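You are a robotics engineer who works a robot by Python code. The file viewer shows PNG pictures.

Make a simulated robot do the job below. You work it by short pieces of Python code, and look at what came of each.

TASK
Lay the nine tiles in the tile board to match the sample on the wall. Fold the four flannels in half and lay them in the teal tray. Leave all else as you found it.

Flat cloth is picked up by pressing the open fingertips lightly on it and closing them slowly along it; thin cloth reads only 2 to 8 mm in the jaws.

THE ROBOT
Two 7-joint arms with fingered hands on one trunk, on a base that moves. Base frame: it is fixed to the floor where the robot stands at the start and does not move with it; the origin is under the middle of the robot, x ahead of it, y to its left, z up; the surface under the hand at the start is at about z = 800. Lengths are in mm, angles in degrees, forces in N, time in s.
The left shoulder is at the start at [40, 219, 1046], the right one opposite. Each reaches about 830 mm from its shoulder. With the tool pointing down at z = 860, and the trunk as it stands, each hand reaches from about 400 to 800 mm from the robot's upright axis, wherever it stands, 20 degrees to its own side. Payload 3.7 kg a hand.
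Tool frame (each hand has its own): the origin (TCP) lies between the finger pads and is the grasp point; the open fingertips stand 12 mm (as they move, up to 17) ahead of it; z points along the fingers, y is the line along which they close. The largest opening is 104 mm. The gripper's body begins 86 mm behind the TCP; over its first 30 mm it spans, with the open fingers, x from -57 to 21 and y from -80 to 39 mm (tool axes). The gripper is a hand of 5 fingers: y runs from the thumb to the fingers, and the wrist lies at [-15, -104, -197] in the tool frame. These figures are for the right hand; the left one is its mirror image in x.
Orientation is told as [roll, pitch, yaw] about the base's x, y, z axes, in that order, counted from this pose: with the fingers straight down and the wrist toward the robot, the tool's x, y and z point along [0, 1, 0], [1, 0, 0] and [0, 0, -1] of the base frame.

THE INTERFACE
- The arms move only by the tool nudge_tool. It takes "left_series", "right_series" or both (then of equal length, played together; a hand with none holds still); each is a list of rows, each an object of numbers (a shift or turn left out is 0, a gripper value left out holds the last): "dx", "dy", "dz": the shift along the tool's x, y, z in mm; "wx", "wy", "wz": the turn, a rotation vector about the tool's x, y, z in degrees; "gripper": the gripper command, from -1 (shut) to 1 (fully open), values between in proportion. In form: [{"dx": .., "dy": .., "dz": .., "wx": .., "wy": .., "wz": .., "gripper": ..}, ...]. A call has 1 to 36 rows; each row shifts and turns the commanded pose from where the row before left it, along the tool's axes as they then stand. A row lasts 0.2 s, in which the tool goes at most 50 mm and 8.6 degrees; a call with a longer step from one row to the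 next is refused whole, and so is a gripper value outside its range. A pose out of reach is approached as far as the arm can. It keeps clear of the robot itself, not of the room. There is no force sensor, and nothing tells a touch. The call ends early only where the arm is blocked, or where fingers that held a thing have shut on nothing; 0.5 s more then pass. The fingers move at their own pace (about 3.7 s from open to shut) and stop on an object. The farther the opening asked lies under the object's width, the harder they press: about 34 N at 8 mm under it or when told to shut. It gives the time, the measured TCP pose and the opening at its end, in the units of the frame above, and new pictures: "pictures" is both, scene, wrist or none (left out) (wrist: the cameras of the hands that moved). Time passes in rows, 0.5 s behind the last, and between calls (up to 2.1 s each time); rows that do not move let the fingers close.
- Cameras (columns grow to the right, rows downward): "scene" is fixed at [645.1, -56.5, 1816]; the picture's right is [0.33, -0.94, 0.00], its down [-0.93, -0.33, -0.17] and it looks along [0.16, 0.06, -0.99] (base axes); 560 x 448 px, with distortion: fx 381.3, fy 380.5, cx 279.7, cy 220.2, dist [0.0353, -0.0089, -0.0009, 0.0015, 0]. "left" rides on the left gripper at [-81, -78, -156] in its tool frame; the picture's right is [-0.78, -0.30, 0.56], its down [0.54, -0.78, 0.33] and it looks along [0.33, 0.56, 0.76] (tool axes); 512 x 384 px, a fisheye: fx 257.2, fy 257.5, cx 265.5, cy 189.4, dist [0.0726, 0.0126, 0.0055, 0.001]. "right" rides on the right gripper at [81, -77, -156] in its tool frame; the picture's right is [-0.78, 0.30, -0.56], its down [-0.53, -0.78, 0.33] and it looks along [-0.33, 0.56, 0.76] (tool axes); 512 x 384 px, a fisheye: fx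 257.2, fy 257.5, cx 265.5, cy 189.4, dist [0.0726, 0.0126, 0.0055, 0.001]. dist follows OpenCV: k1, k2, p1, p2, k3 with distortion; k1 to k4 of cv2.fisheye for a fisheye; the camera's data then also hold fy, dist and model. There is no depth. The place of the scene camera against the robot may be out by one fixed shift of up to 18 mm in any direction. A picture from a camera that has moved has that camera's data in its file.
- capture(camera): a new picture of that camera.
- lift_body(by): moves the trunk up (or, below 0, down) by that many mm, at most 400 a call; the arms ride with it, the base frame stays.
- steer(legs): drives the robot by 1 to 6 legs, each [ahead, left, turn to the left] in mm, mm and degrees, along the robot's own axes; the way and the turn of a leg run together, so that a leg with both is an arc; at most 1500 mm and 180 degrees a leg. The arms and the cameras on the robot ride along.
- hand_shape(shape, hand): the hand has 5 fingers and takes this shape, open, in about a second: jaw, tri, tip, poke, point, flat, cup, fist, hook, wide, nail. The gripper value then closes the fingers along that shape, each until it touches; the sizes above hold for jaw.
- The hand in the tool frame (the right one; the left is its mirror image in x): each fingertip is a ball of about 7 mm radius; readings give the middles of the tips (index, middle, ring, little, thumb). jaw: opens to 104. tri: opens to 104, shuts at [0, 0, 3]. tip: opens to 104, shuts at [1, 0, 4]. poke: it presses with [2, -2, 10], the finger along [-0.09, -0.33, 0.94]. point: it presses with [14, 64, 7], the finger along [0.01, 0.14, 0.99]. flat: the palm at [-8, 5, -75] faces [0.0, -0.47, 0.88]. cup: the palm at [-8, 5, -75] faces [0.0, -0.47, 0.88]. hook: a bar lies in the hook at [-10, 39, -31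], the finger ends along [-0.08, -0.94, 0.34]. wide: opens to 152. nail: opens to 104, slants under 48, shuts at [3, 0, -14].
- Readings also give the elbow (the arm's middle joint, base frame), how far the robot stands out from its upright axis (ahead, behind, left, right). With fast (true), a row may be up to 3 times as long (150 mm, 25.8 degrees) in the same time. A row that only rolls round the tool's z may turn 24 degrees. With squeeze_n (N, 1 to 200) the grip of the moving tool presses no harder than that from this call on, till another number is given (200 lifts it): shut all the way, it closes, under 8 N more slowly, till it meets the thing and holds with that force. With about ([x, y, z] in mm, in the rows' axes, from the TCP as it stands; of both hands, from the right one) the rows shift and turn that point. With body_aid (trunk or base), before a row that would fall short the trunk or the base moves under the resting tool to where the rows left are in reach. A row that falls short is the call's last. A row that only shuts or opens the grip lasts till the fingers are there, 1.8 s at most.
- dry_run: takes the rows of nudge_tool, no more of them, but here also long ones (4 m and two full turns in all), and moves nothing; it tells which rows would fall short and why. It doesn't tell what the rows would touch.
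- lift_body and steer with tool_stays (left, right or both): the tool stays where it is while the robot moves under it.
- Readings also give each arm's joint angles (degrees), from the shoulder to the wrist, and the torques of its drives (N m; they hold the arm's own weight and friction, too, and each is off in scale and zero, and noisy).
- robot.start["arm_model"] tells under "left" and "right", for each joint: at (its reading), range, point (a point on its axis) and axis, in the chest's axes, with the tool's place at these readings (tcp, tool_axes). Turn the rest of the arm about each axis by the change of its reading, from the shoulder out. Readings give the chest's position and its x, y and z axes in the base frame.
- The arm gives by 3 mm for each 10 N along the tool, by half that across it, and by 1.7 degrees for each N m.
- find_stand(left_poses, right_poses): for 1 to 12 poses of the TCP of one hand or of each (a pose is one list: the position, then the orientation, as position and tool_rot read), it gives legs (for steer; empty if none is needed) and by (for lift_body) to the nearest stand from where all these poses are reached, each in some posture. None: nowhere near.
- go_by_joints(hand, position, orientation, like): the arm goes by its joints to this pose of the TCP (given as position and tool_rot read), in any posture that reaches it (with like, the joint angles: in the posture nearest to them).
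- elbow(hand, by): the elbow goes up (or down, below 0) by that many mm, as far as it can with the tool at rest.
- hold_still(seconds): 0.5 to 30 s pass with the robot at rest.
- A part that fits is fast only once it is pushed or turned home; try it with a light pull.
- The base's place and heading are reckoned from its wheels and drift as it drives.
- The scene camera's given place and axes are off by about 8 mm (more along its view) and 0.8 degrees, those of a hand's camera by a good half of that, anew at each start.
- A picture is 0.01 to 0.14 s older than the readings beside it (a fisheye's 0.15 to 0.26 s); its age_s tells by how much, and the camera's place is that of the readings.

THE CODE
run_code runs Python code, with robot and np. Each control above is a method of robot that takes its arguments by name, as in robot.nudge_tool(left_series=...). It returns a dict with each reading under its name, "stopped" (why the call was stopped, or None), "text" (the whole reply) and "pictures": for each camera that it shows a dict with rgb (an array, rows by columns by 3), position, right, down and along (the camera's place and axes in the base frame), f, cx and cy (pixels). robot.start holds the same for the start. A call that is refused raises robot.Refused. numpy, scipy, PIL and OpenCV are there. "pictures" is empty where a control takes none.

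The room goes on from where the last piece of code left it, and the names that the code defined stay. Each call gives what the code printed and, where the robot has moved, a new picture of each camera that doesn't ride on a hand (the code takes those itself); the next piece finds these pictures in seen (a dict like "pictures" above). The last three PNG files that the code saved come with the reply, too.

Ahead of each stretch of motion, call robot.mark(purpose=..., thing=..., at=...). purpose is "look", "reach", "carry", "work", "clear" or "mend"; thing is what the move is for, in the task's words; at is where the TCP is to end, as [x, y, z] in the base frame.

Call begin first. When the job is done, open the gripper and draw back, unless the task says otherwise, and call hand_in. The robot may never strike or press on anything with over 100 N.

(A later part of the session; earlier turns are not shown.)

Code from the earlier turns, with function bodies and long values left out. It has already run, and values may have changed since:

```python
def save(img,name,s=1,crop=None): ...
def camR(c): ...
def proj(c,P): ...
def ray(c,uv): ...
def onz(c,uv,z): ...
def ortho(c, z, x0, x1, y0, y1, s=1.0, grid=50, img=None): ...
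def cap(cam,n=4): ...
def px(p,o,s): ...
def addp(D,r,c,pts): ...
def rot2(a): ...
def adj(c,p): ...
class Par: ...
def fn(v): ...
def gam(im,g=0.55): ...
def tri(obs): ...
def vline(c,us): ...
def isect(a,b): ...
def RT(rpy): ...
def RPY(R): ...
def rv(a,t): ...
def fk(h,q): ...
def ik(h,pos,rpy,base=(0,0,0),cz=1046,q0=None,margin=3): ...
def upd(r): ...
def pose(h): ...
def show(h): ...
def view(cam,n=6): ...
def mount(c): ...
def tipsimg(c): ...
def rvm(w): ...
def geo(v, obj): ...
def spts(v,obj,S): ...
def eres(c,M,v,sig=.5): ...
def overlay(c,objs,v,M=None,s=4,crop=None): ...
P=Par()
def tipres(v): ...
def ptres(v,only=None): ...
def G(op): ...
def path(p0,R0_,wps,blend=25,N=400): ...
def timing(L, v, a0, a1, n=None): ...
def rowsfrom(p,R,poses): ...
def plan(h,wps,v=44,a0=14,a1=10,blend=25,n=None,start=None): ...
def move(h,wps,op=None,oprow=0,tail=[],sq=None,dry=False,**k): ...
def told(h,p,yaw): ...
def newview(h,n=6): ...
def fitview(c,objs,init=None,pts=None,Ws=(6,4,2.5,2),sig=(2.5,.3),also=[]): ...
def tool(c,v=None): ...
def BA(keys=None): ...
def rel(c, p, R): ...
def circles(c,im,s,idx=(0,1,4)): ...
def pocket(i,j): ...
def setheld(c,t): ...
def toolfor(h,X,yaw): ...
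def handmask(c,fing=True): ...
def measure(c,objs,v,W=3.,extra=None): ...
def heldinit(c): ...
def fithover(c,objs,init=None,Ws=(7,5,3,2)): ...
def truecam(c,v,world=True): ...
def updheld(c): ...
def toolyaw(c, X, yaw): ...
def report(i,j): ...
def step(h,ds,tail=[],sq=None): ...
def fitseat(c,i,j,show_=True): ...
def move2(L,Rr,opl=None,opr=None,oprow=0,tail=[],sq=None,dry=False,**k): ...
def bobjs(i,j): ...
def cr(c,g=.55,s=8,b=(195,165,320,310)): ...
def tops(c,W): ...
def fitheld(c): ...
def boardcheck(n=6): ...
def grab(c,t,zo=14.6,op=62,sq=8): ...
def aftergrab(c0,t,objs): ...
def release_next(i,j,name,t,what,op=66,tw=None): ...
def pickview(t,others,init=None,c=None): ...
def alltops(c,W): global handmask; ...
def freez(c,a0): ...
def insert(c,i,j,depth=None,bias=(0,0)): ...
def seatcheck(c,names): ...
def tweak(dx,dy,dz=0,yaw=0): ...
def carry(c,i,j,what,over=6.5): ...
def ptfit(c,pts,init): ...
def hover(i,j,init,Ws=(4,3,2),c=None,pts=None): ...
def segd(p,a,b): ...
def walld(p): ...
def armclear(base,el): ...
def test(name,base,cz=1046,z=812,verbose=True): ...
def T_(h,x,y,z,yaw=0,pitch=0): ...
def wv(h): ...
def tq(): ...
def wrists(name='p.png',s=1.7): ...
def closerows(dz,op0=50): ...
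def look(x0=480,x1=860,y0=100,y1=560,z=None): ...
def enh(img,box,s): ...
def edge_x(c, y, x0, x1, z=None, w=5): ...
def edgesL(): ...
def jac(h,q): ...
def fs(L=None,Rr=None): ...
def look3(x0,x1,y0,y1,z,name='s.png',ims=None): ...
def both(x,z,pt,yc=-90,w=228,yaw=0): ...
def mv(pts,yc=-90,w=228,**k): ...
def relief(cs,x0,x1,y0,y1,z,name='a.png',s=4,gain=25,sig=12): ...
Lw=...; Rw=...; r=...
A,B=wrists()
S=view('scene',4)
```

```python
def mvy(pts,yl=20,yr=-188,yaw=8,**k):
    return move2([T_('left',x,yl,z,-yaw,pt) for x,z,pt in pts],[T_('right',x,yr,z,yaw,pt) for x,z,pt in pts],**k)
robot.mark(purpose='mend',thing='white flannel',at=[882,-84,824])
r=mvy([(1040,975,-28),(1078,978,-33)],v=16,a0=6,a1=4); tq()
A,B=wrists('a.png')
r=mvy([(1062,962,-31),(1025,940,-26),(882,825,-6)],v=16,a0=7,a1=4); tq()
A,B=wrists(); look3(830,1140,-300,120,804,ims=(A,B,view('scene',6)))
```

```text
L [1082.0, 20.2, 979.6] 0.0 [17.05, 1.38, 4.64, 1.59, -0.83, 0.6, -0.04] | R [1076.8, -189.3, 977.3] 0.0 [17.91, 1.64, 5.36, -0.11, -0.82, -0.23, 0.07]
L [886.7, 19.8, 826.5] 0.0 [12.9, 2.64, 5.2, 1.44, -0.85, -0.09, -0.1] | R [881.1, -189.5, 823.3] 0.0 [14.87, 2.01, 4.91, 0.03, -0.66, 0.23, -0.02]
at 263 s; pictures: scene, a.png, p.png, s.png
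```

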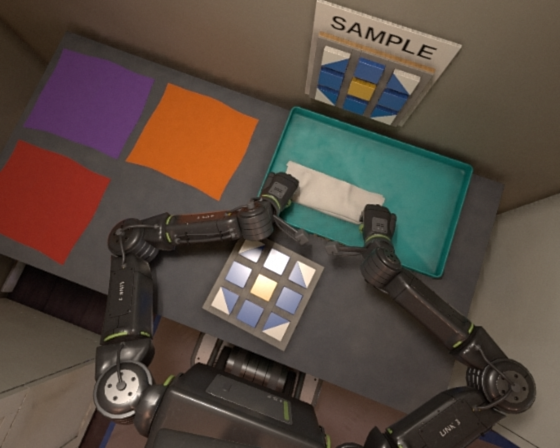

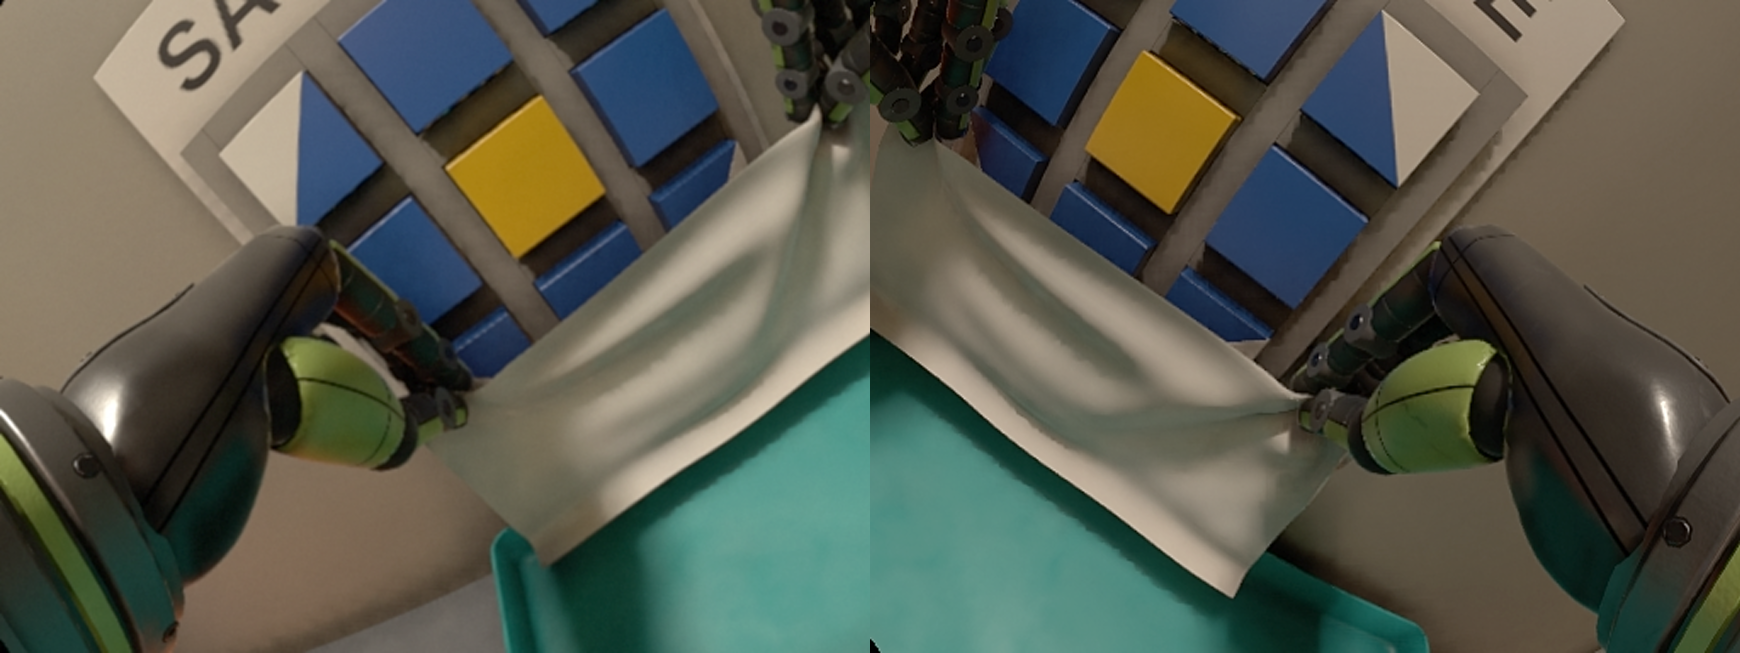

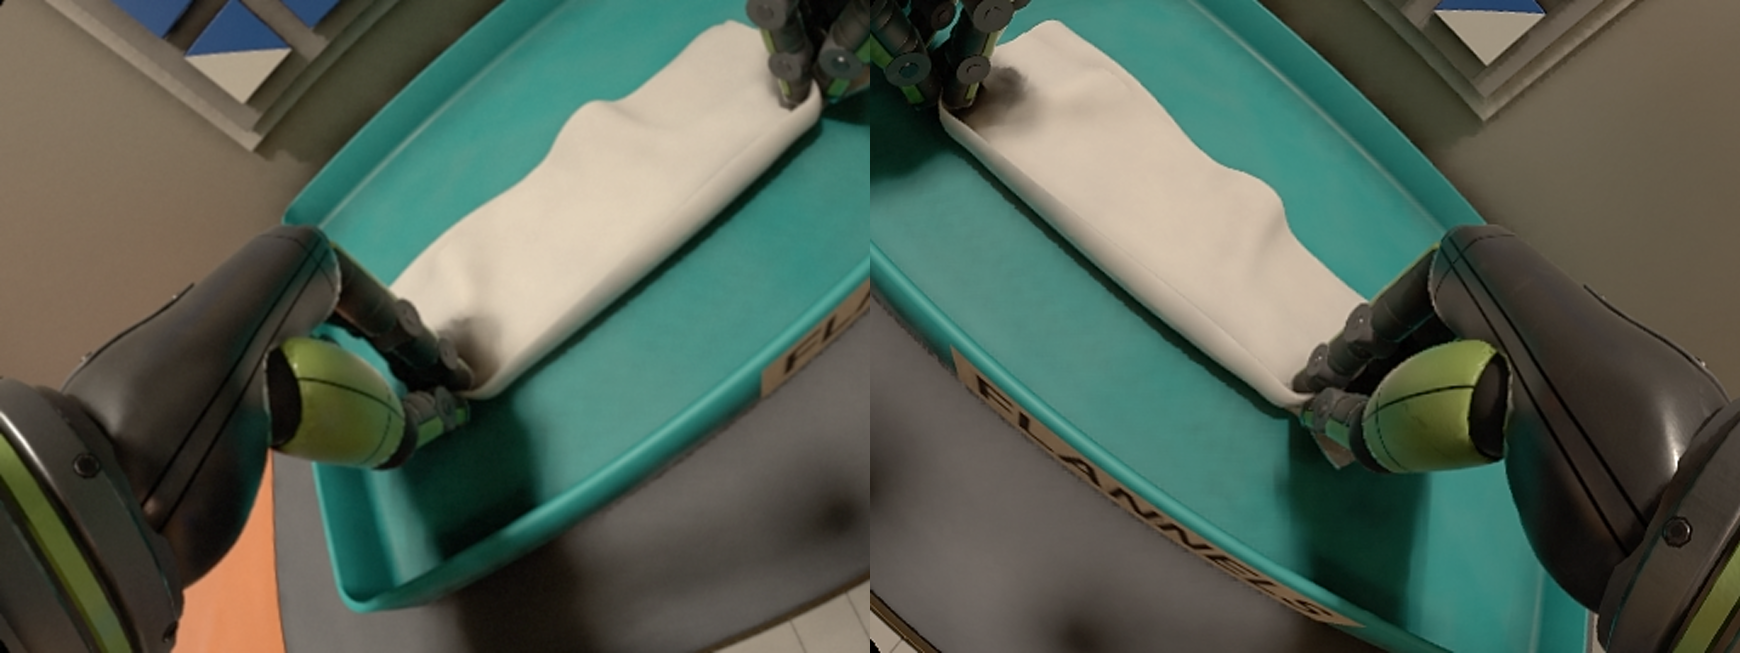

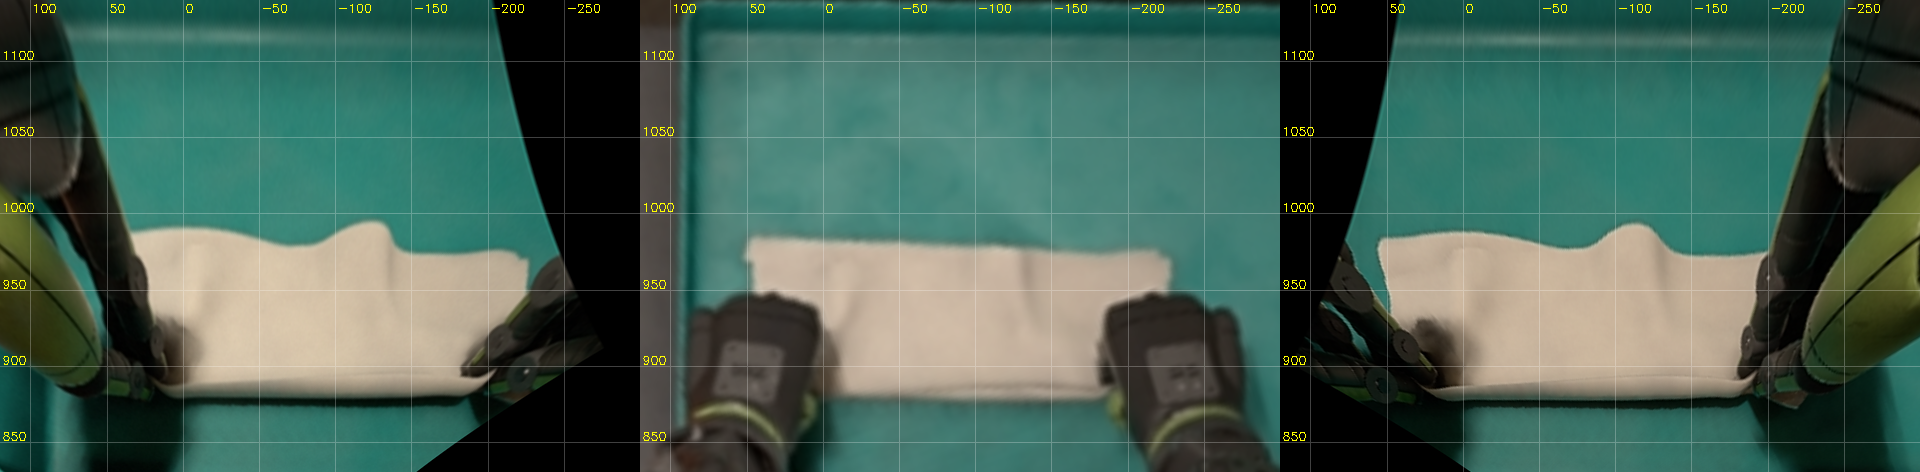

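```python
robot.mark(purpose='mend',thing='white flannel',at=[796,-84,1000])
r=mvy([(890,900,-6),(875,1000,-8),(796,1003,-8)],v=26,a0=7,a1=5); tq()
upd(robot.hold_still(seconds=.5))
A,B=wrists(); S=view('scene',4); save(gam(enh(S['rgb'],(200,110,430,330),5),.8),'sc.png')
```

```text
L [799.8, 21.1, 1004.9] 0.0 [12.03, 2.17, 4.55, -1.49, -0.72, -0.36, -0.17] | R [795.3, -189.4, 1003.3] 0.0 [13.02, 0.11, 4.25, -2.48, -0.85, 0.54, -0.05]
at 269 s; pictures: scene, p.png, sc.png
```

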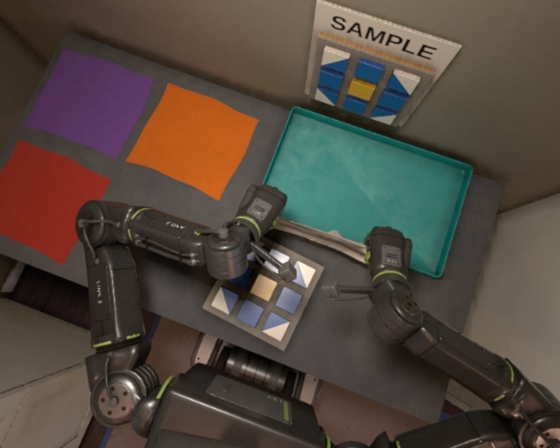

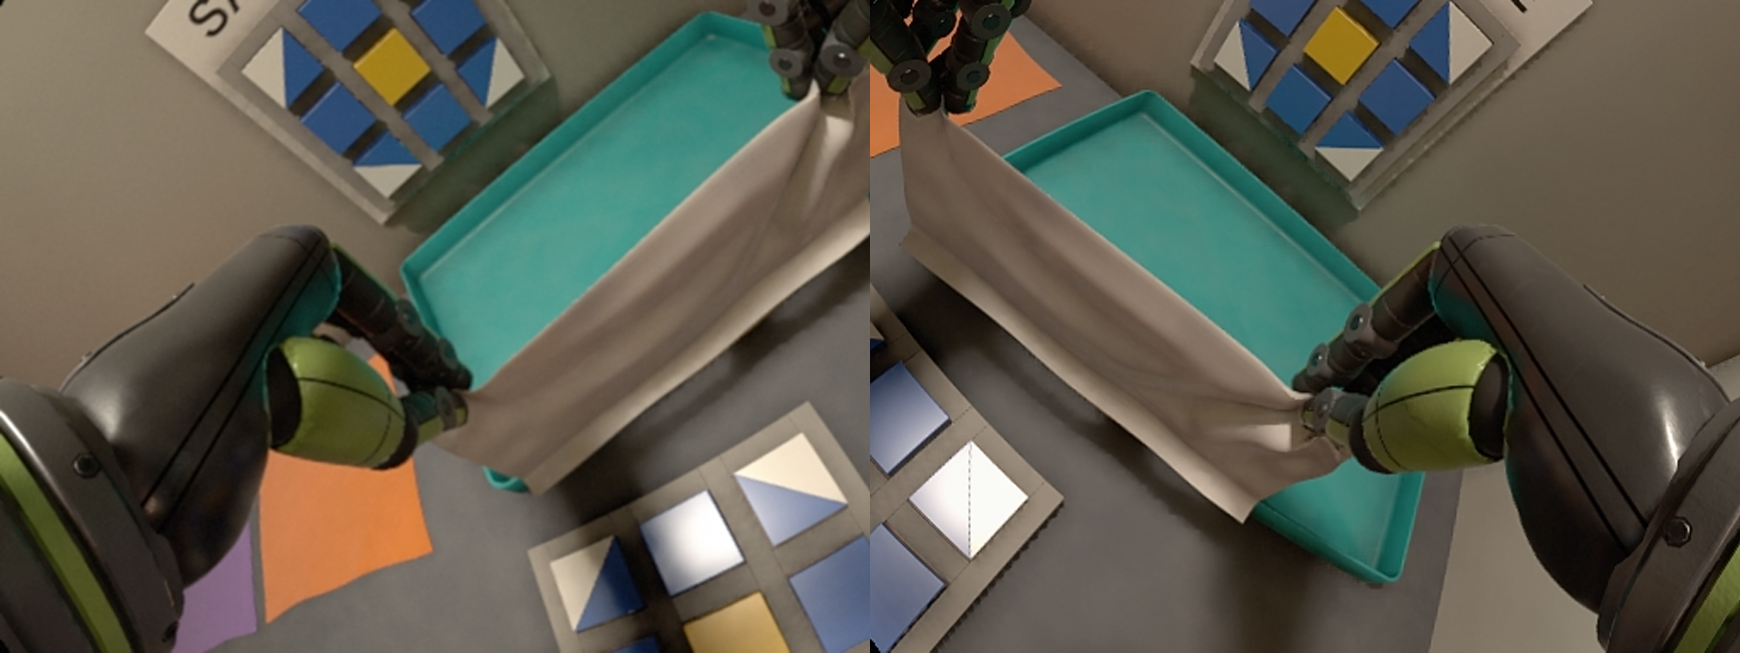

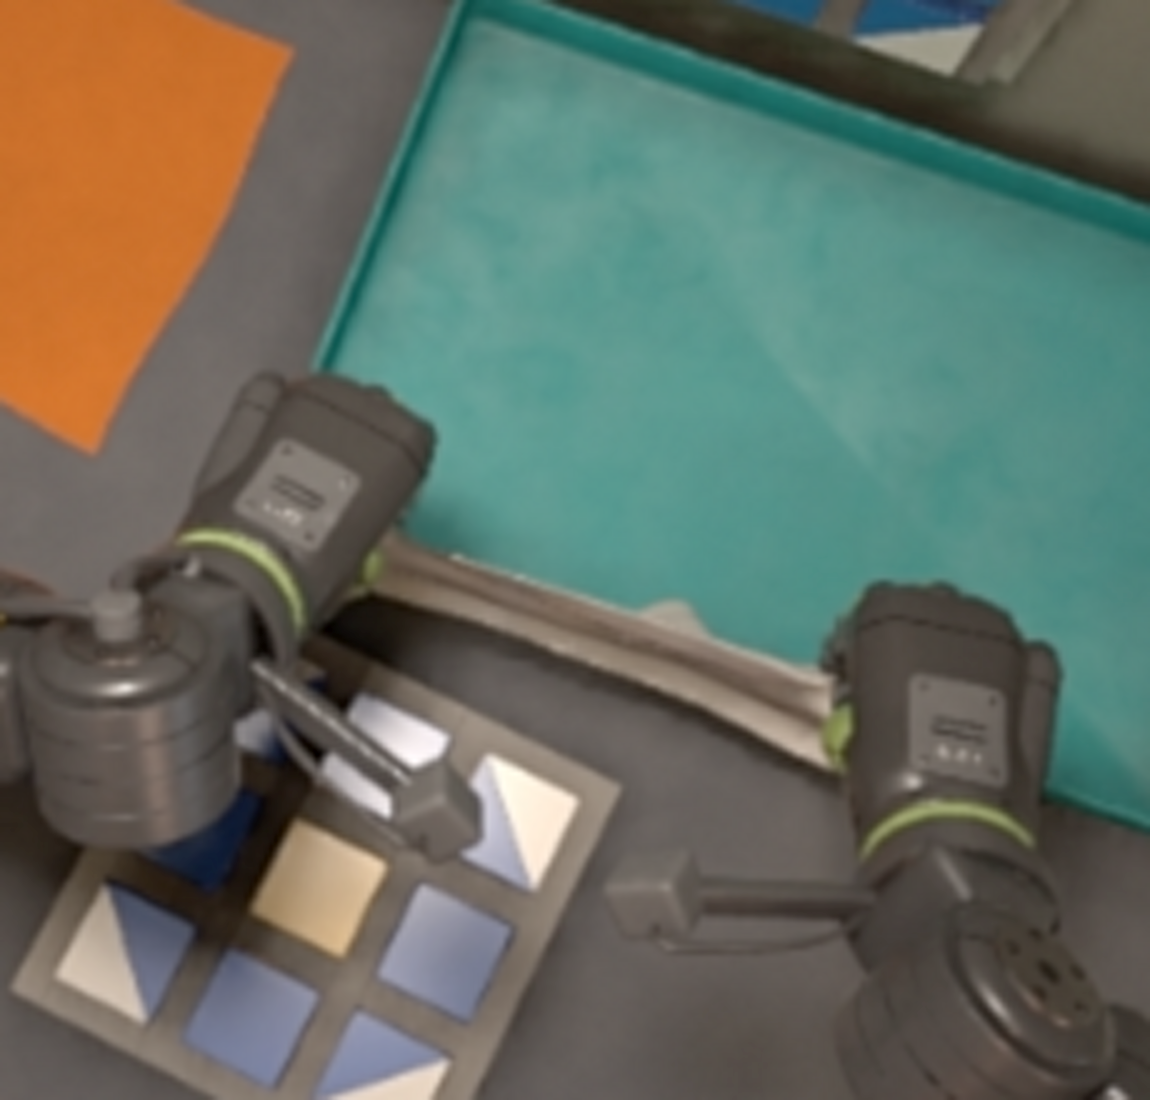

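```python
robot.mark(purpose='mend',thing='white flannel',at=[1003,-84,825])
r=mvy([(786,960,-6),(787,903,-3),(848,890,-3),(884,858,-4),(915,840,-5),(1003,826,-9)],v=20,a0=7,a1=5,blend=20); tq()
A,B=wrists(); look3(790,1100,-300,120,804,ims=(A,B,view('scene',6)))
```

```text
L [1007.5, 20.5, 828.9] 0.0 [16.65, 1.91, 5.17, 0.66, -0.99, 0.07, -0.15] | R [1001.8, -189.8, 825.9] 0.0 [17.82, 2.28, 4.86, -1.01, -0.83, 0.16, -0.1]
at 274 s; pictures: scene, p.png, s.png
```

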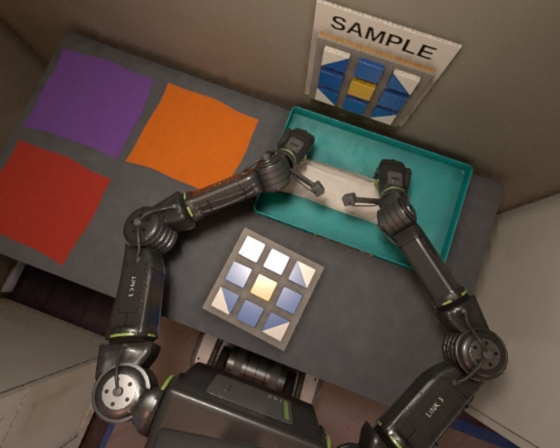

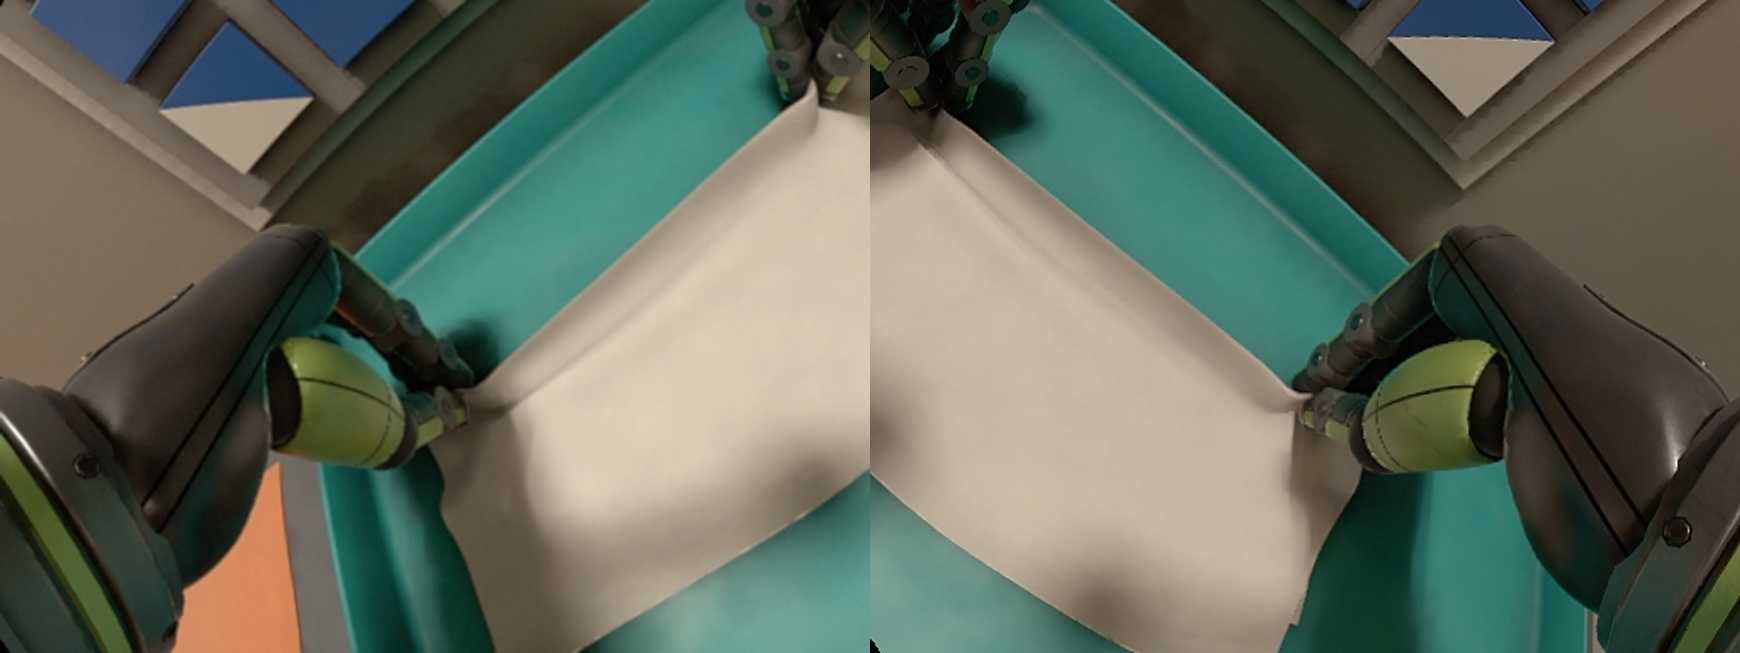

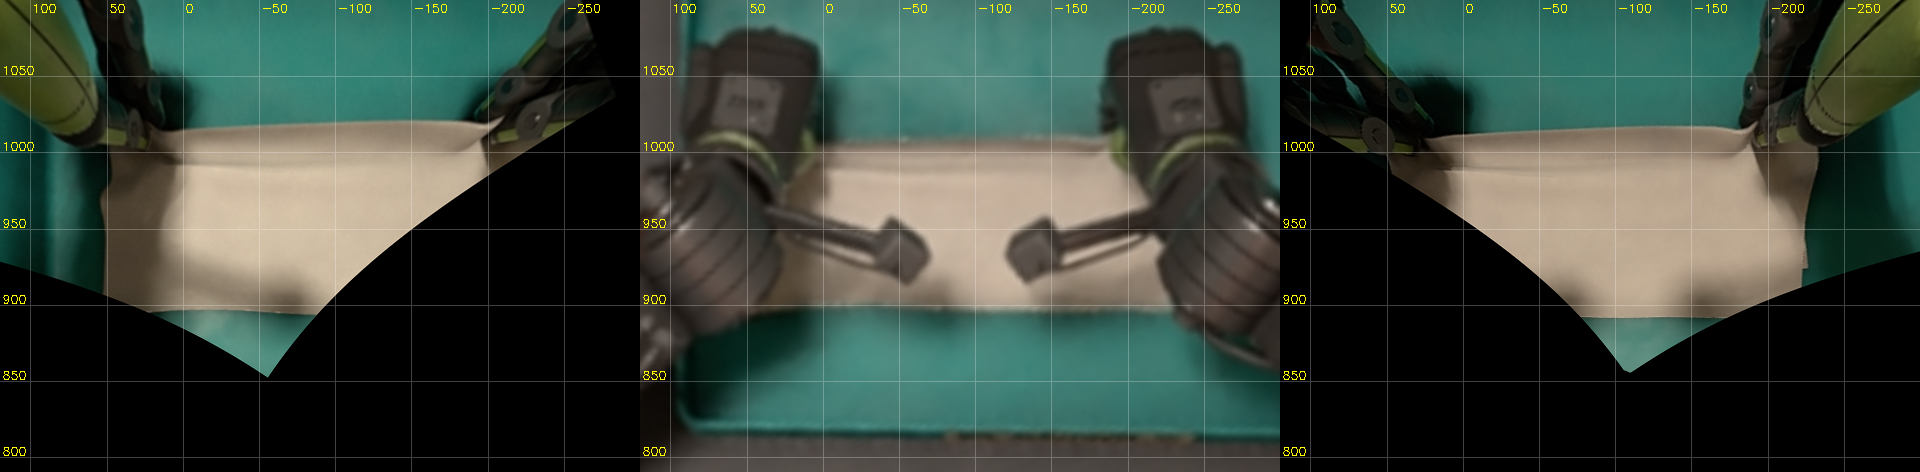

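```python
robot.mark(purpose='clear',thing='white flannel',at=[985,-84,880])
r=mvy([(1008,822,-7)],opl=26,opr=26,oprow=1,tail=[{},{},{},{}],v=5,a0=3,a1=3); tq()
wrists('a.png')
r=mvy([(1030,822,-6),(1030,850,-5),(985,880,-4)],v=16,a0=5,a1=5,blend=12); tq()
A,B=wrists(); look3(830,1110,-300,120,804,ims=(A,B,view('scene',6)))
```

```text
L [1012.6, 21.2, 823.0] 26.9 [16.16, 0.13, 4.73, 1.11, -0.41, 0.51, -0.1] | R [1007.3, -190.3, 820.1] 26.7 [17.67, 0.6, 5.05, 0.32, -0.41, -0.35, 0.08]
L [988.6, 21.0, 881.0] 26.5 [17.03, 0.83, 5.84, 1.27, -0.47, 0.48, 0.02] | R [983.6, -189.9, 879.4] 26.7 [17.68, 0.09, 5.28, -0.34, -0.37, -0.26, 0.04]
at 278 s; pictures: scene, a.png, p.png, s.png
```

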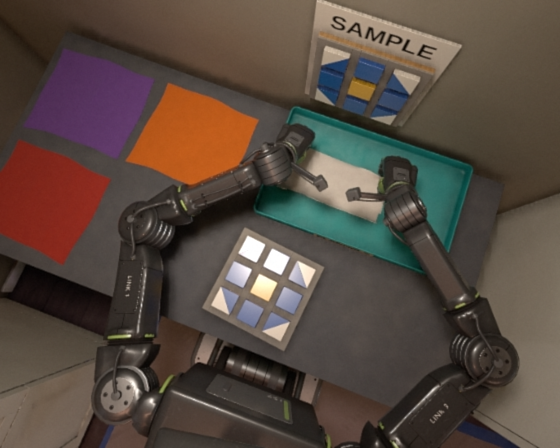

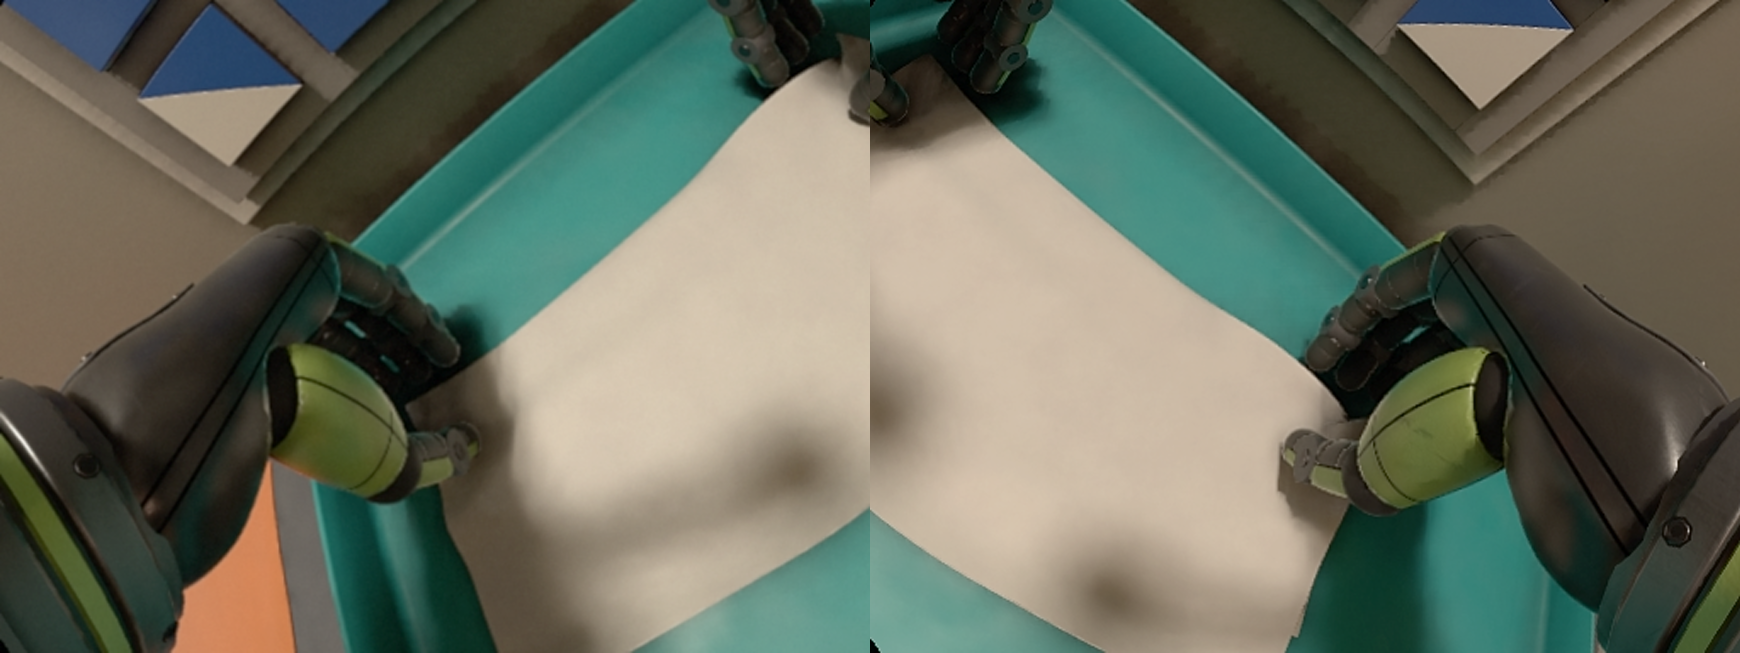

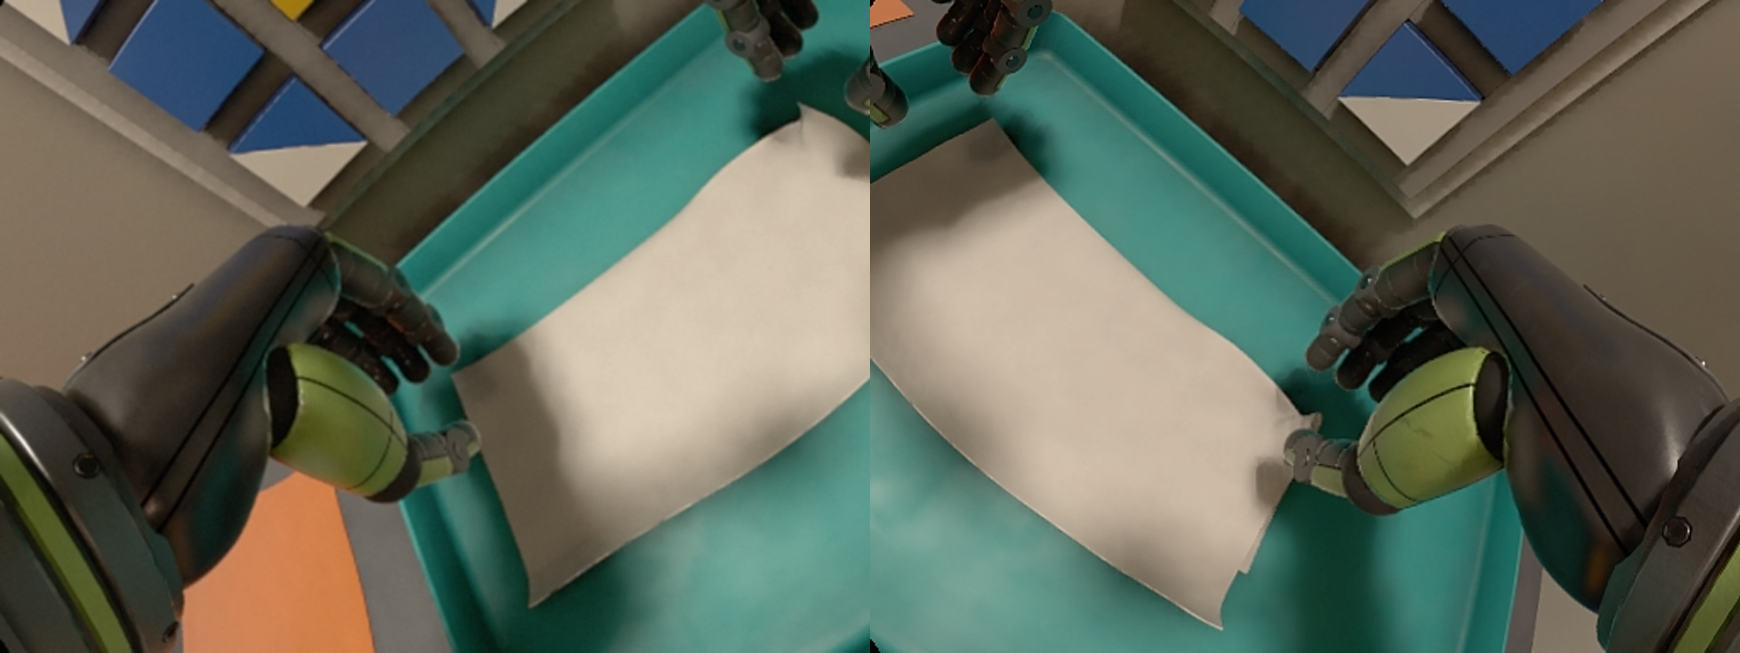

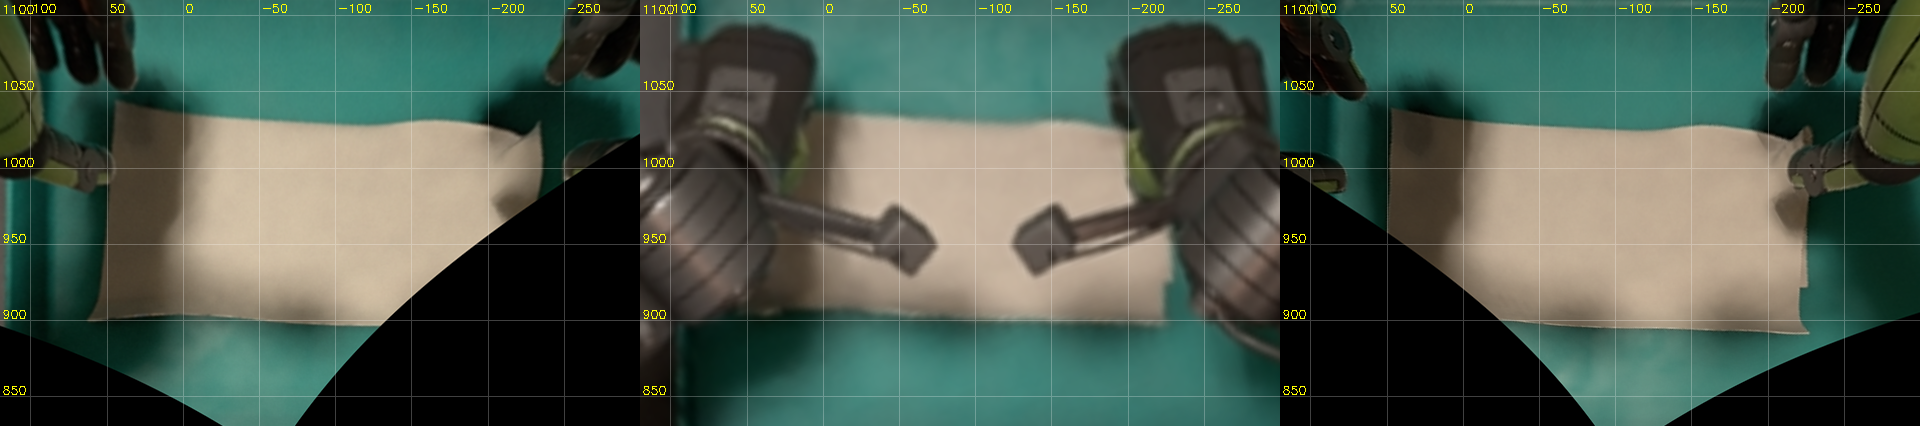

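```python
robot.mark(purpose='mend',thing='white flannel',at=[1042,-84,818])
def tp(h,x,z,pt=-10):
    p,R=T_(h,x,20 if h=='left' else -188,0,-8 if h=='left' else 8,pt); p[2]=z; return p,R
r=move2([tp('left',1008,838),tp('left',1008,820.0)],[tp('right',1003,834),tp('right',1003,815.4)],v=18,a0=7,a1=3); tq()
A,B=wrists('a.png')
```

```text
L [1011.7, 20.0, 823.0] 26.9 [13.35, -0.44, 3.79, 1.0, -0.36, 0.44, -0.03] | R [1001.7, -188.6, 817.8] 26.7 [15.82, 0.05, 3.91, 0.35, -0.34, -0.28, 0.07]
at 279 s; pictures: scene, a.png
```

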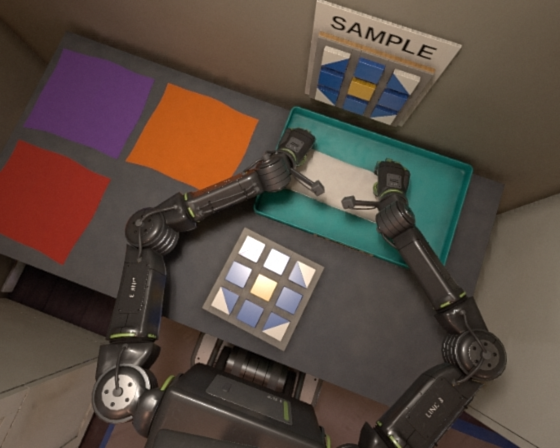

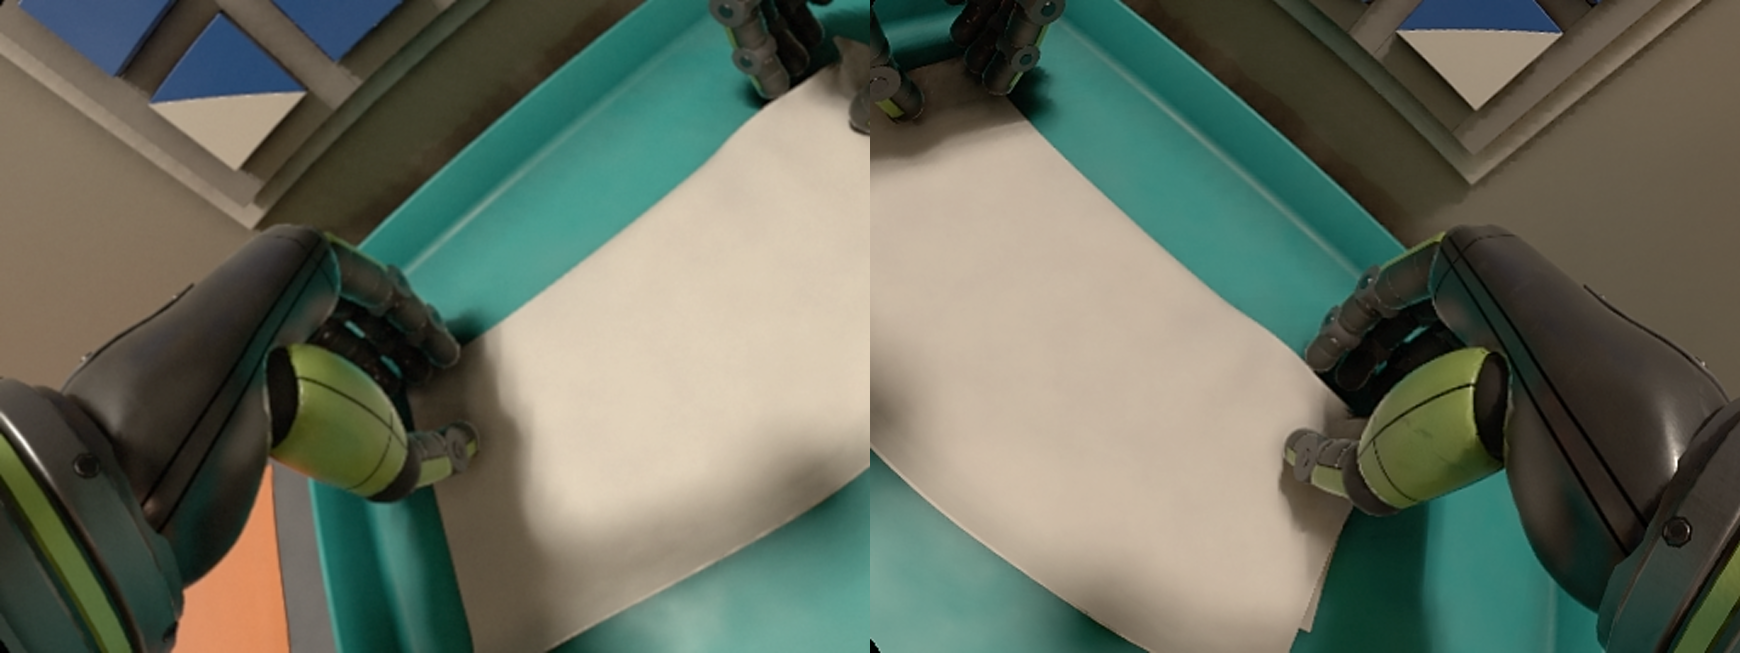

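```python
def step2(dl,dr,tail=[]):
    kw={}
    for h,ds in (('left',dl),('right',dr)):
        p,R=pose(h); kw[h+'_series']=[dict(zip(['dx','dy','dz'],[round(float(x),3) for x in R.T@np.array(d,float)])) for d in ds]+tail
    return upd(robot.nudge_tool(**kw))
ds=[[4,0,0],[6,0,0],[7,0,0],[5,0,0]]
step2(ds,ds); tq()
A,B=wrists(); look3(830,1110,-300,120,804,ims=(A,B,view('scene',6)))
```

```text
L [1033.4, 19.4, 823.7] 26.5 [13.21, 0.42, 3.01, 1.04, -0.33, 0.29, -0.07] | R [1024.1, -188.3, 818.1] 25.3 [15.88, 0.72, 3.29, 0.16, -0.35, -0.04, 0.06]
at 281 s; pictures: scene, p.png, s.png
```

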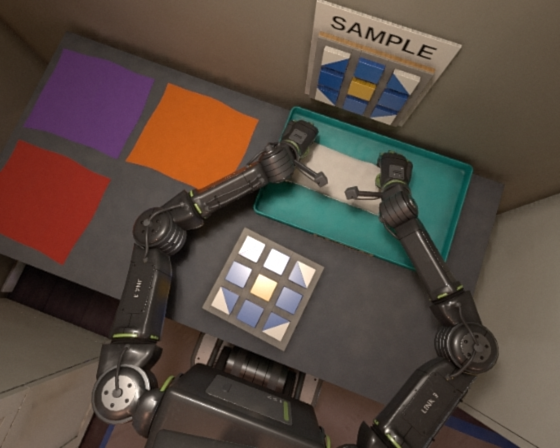

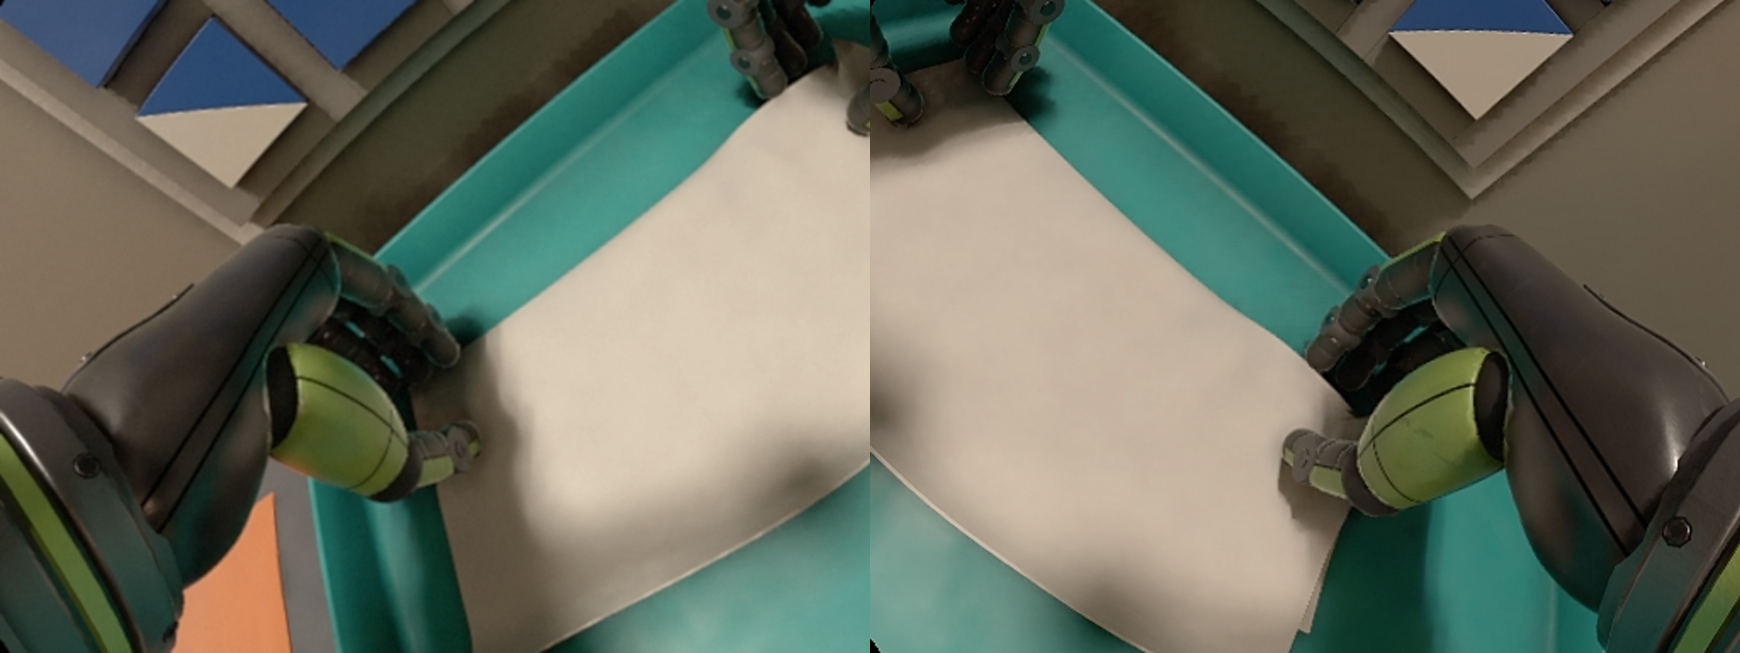

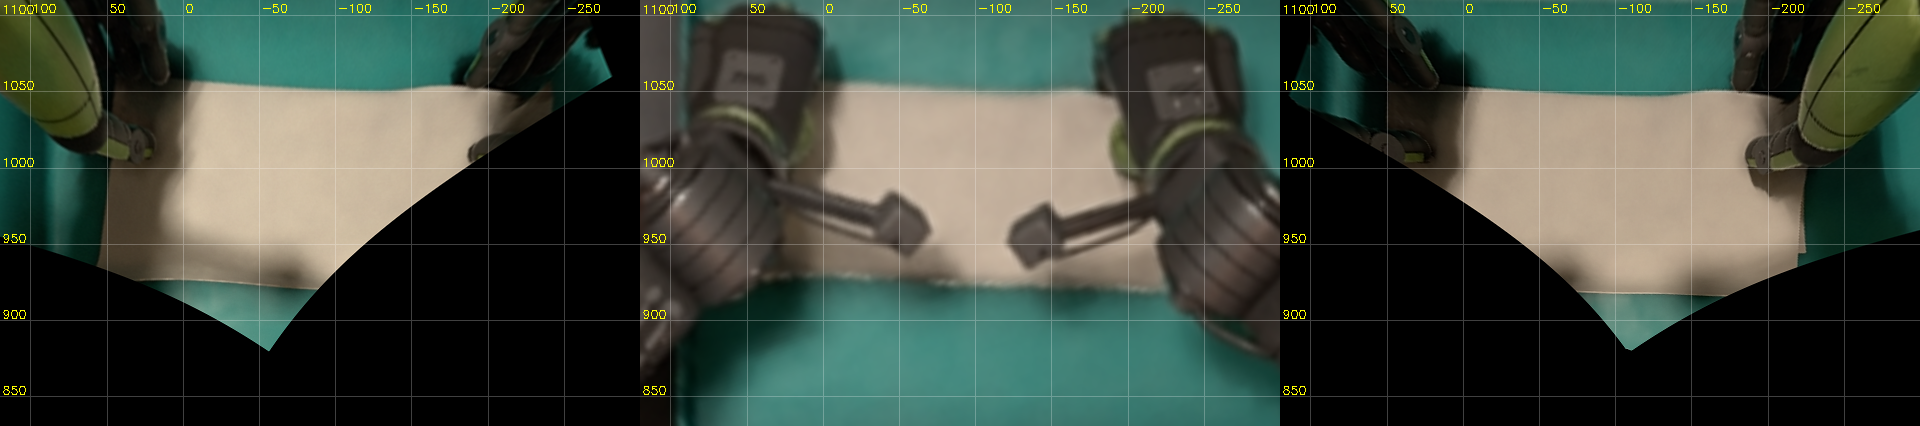

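```python
print([[edge_x(c,y,900,945,804) for y in (0,-50,-100,-160)] for c in (A,S if False else view('scene',4),B)])
robot.mark(purpose='mend',thing='white flannel',at=[930,-84,821])
r=move2([tp('left',1026,852,-9),tp('left',932,855,-6),tp('left',932,824,-5)],[tp('right',1021,847,-9),tp('right',924,850,-6),tp('right',924,819,-5)],v=20,a0=6,a1=4,blend=18); tq()
A,B=wrists(); look3(830,1110,-300,120,804,ims=(A,B,view('scene',6)))
```

```text
[[926.5, 922.8, 912.8, 909.5], [928.8, 928.8, 922.8, 941.8], [902.8, 903.2, 917.2, 916.2]]
L [936.4, 20.6, 820.5] 26.2 [14.41, 0.41, 4.89, 0.84, -0.29, 0.25, -0.04] | R [922.9, -189.6, 816.1] 26.0 [16.11, 1.02, 5.37, 0.32, -0.59, -0.21, 0.09]
at 283 s; pictures: scene, p.png, s.png
```

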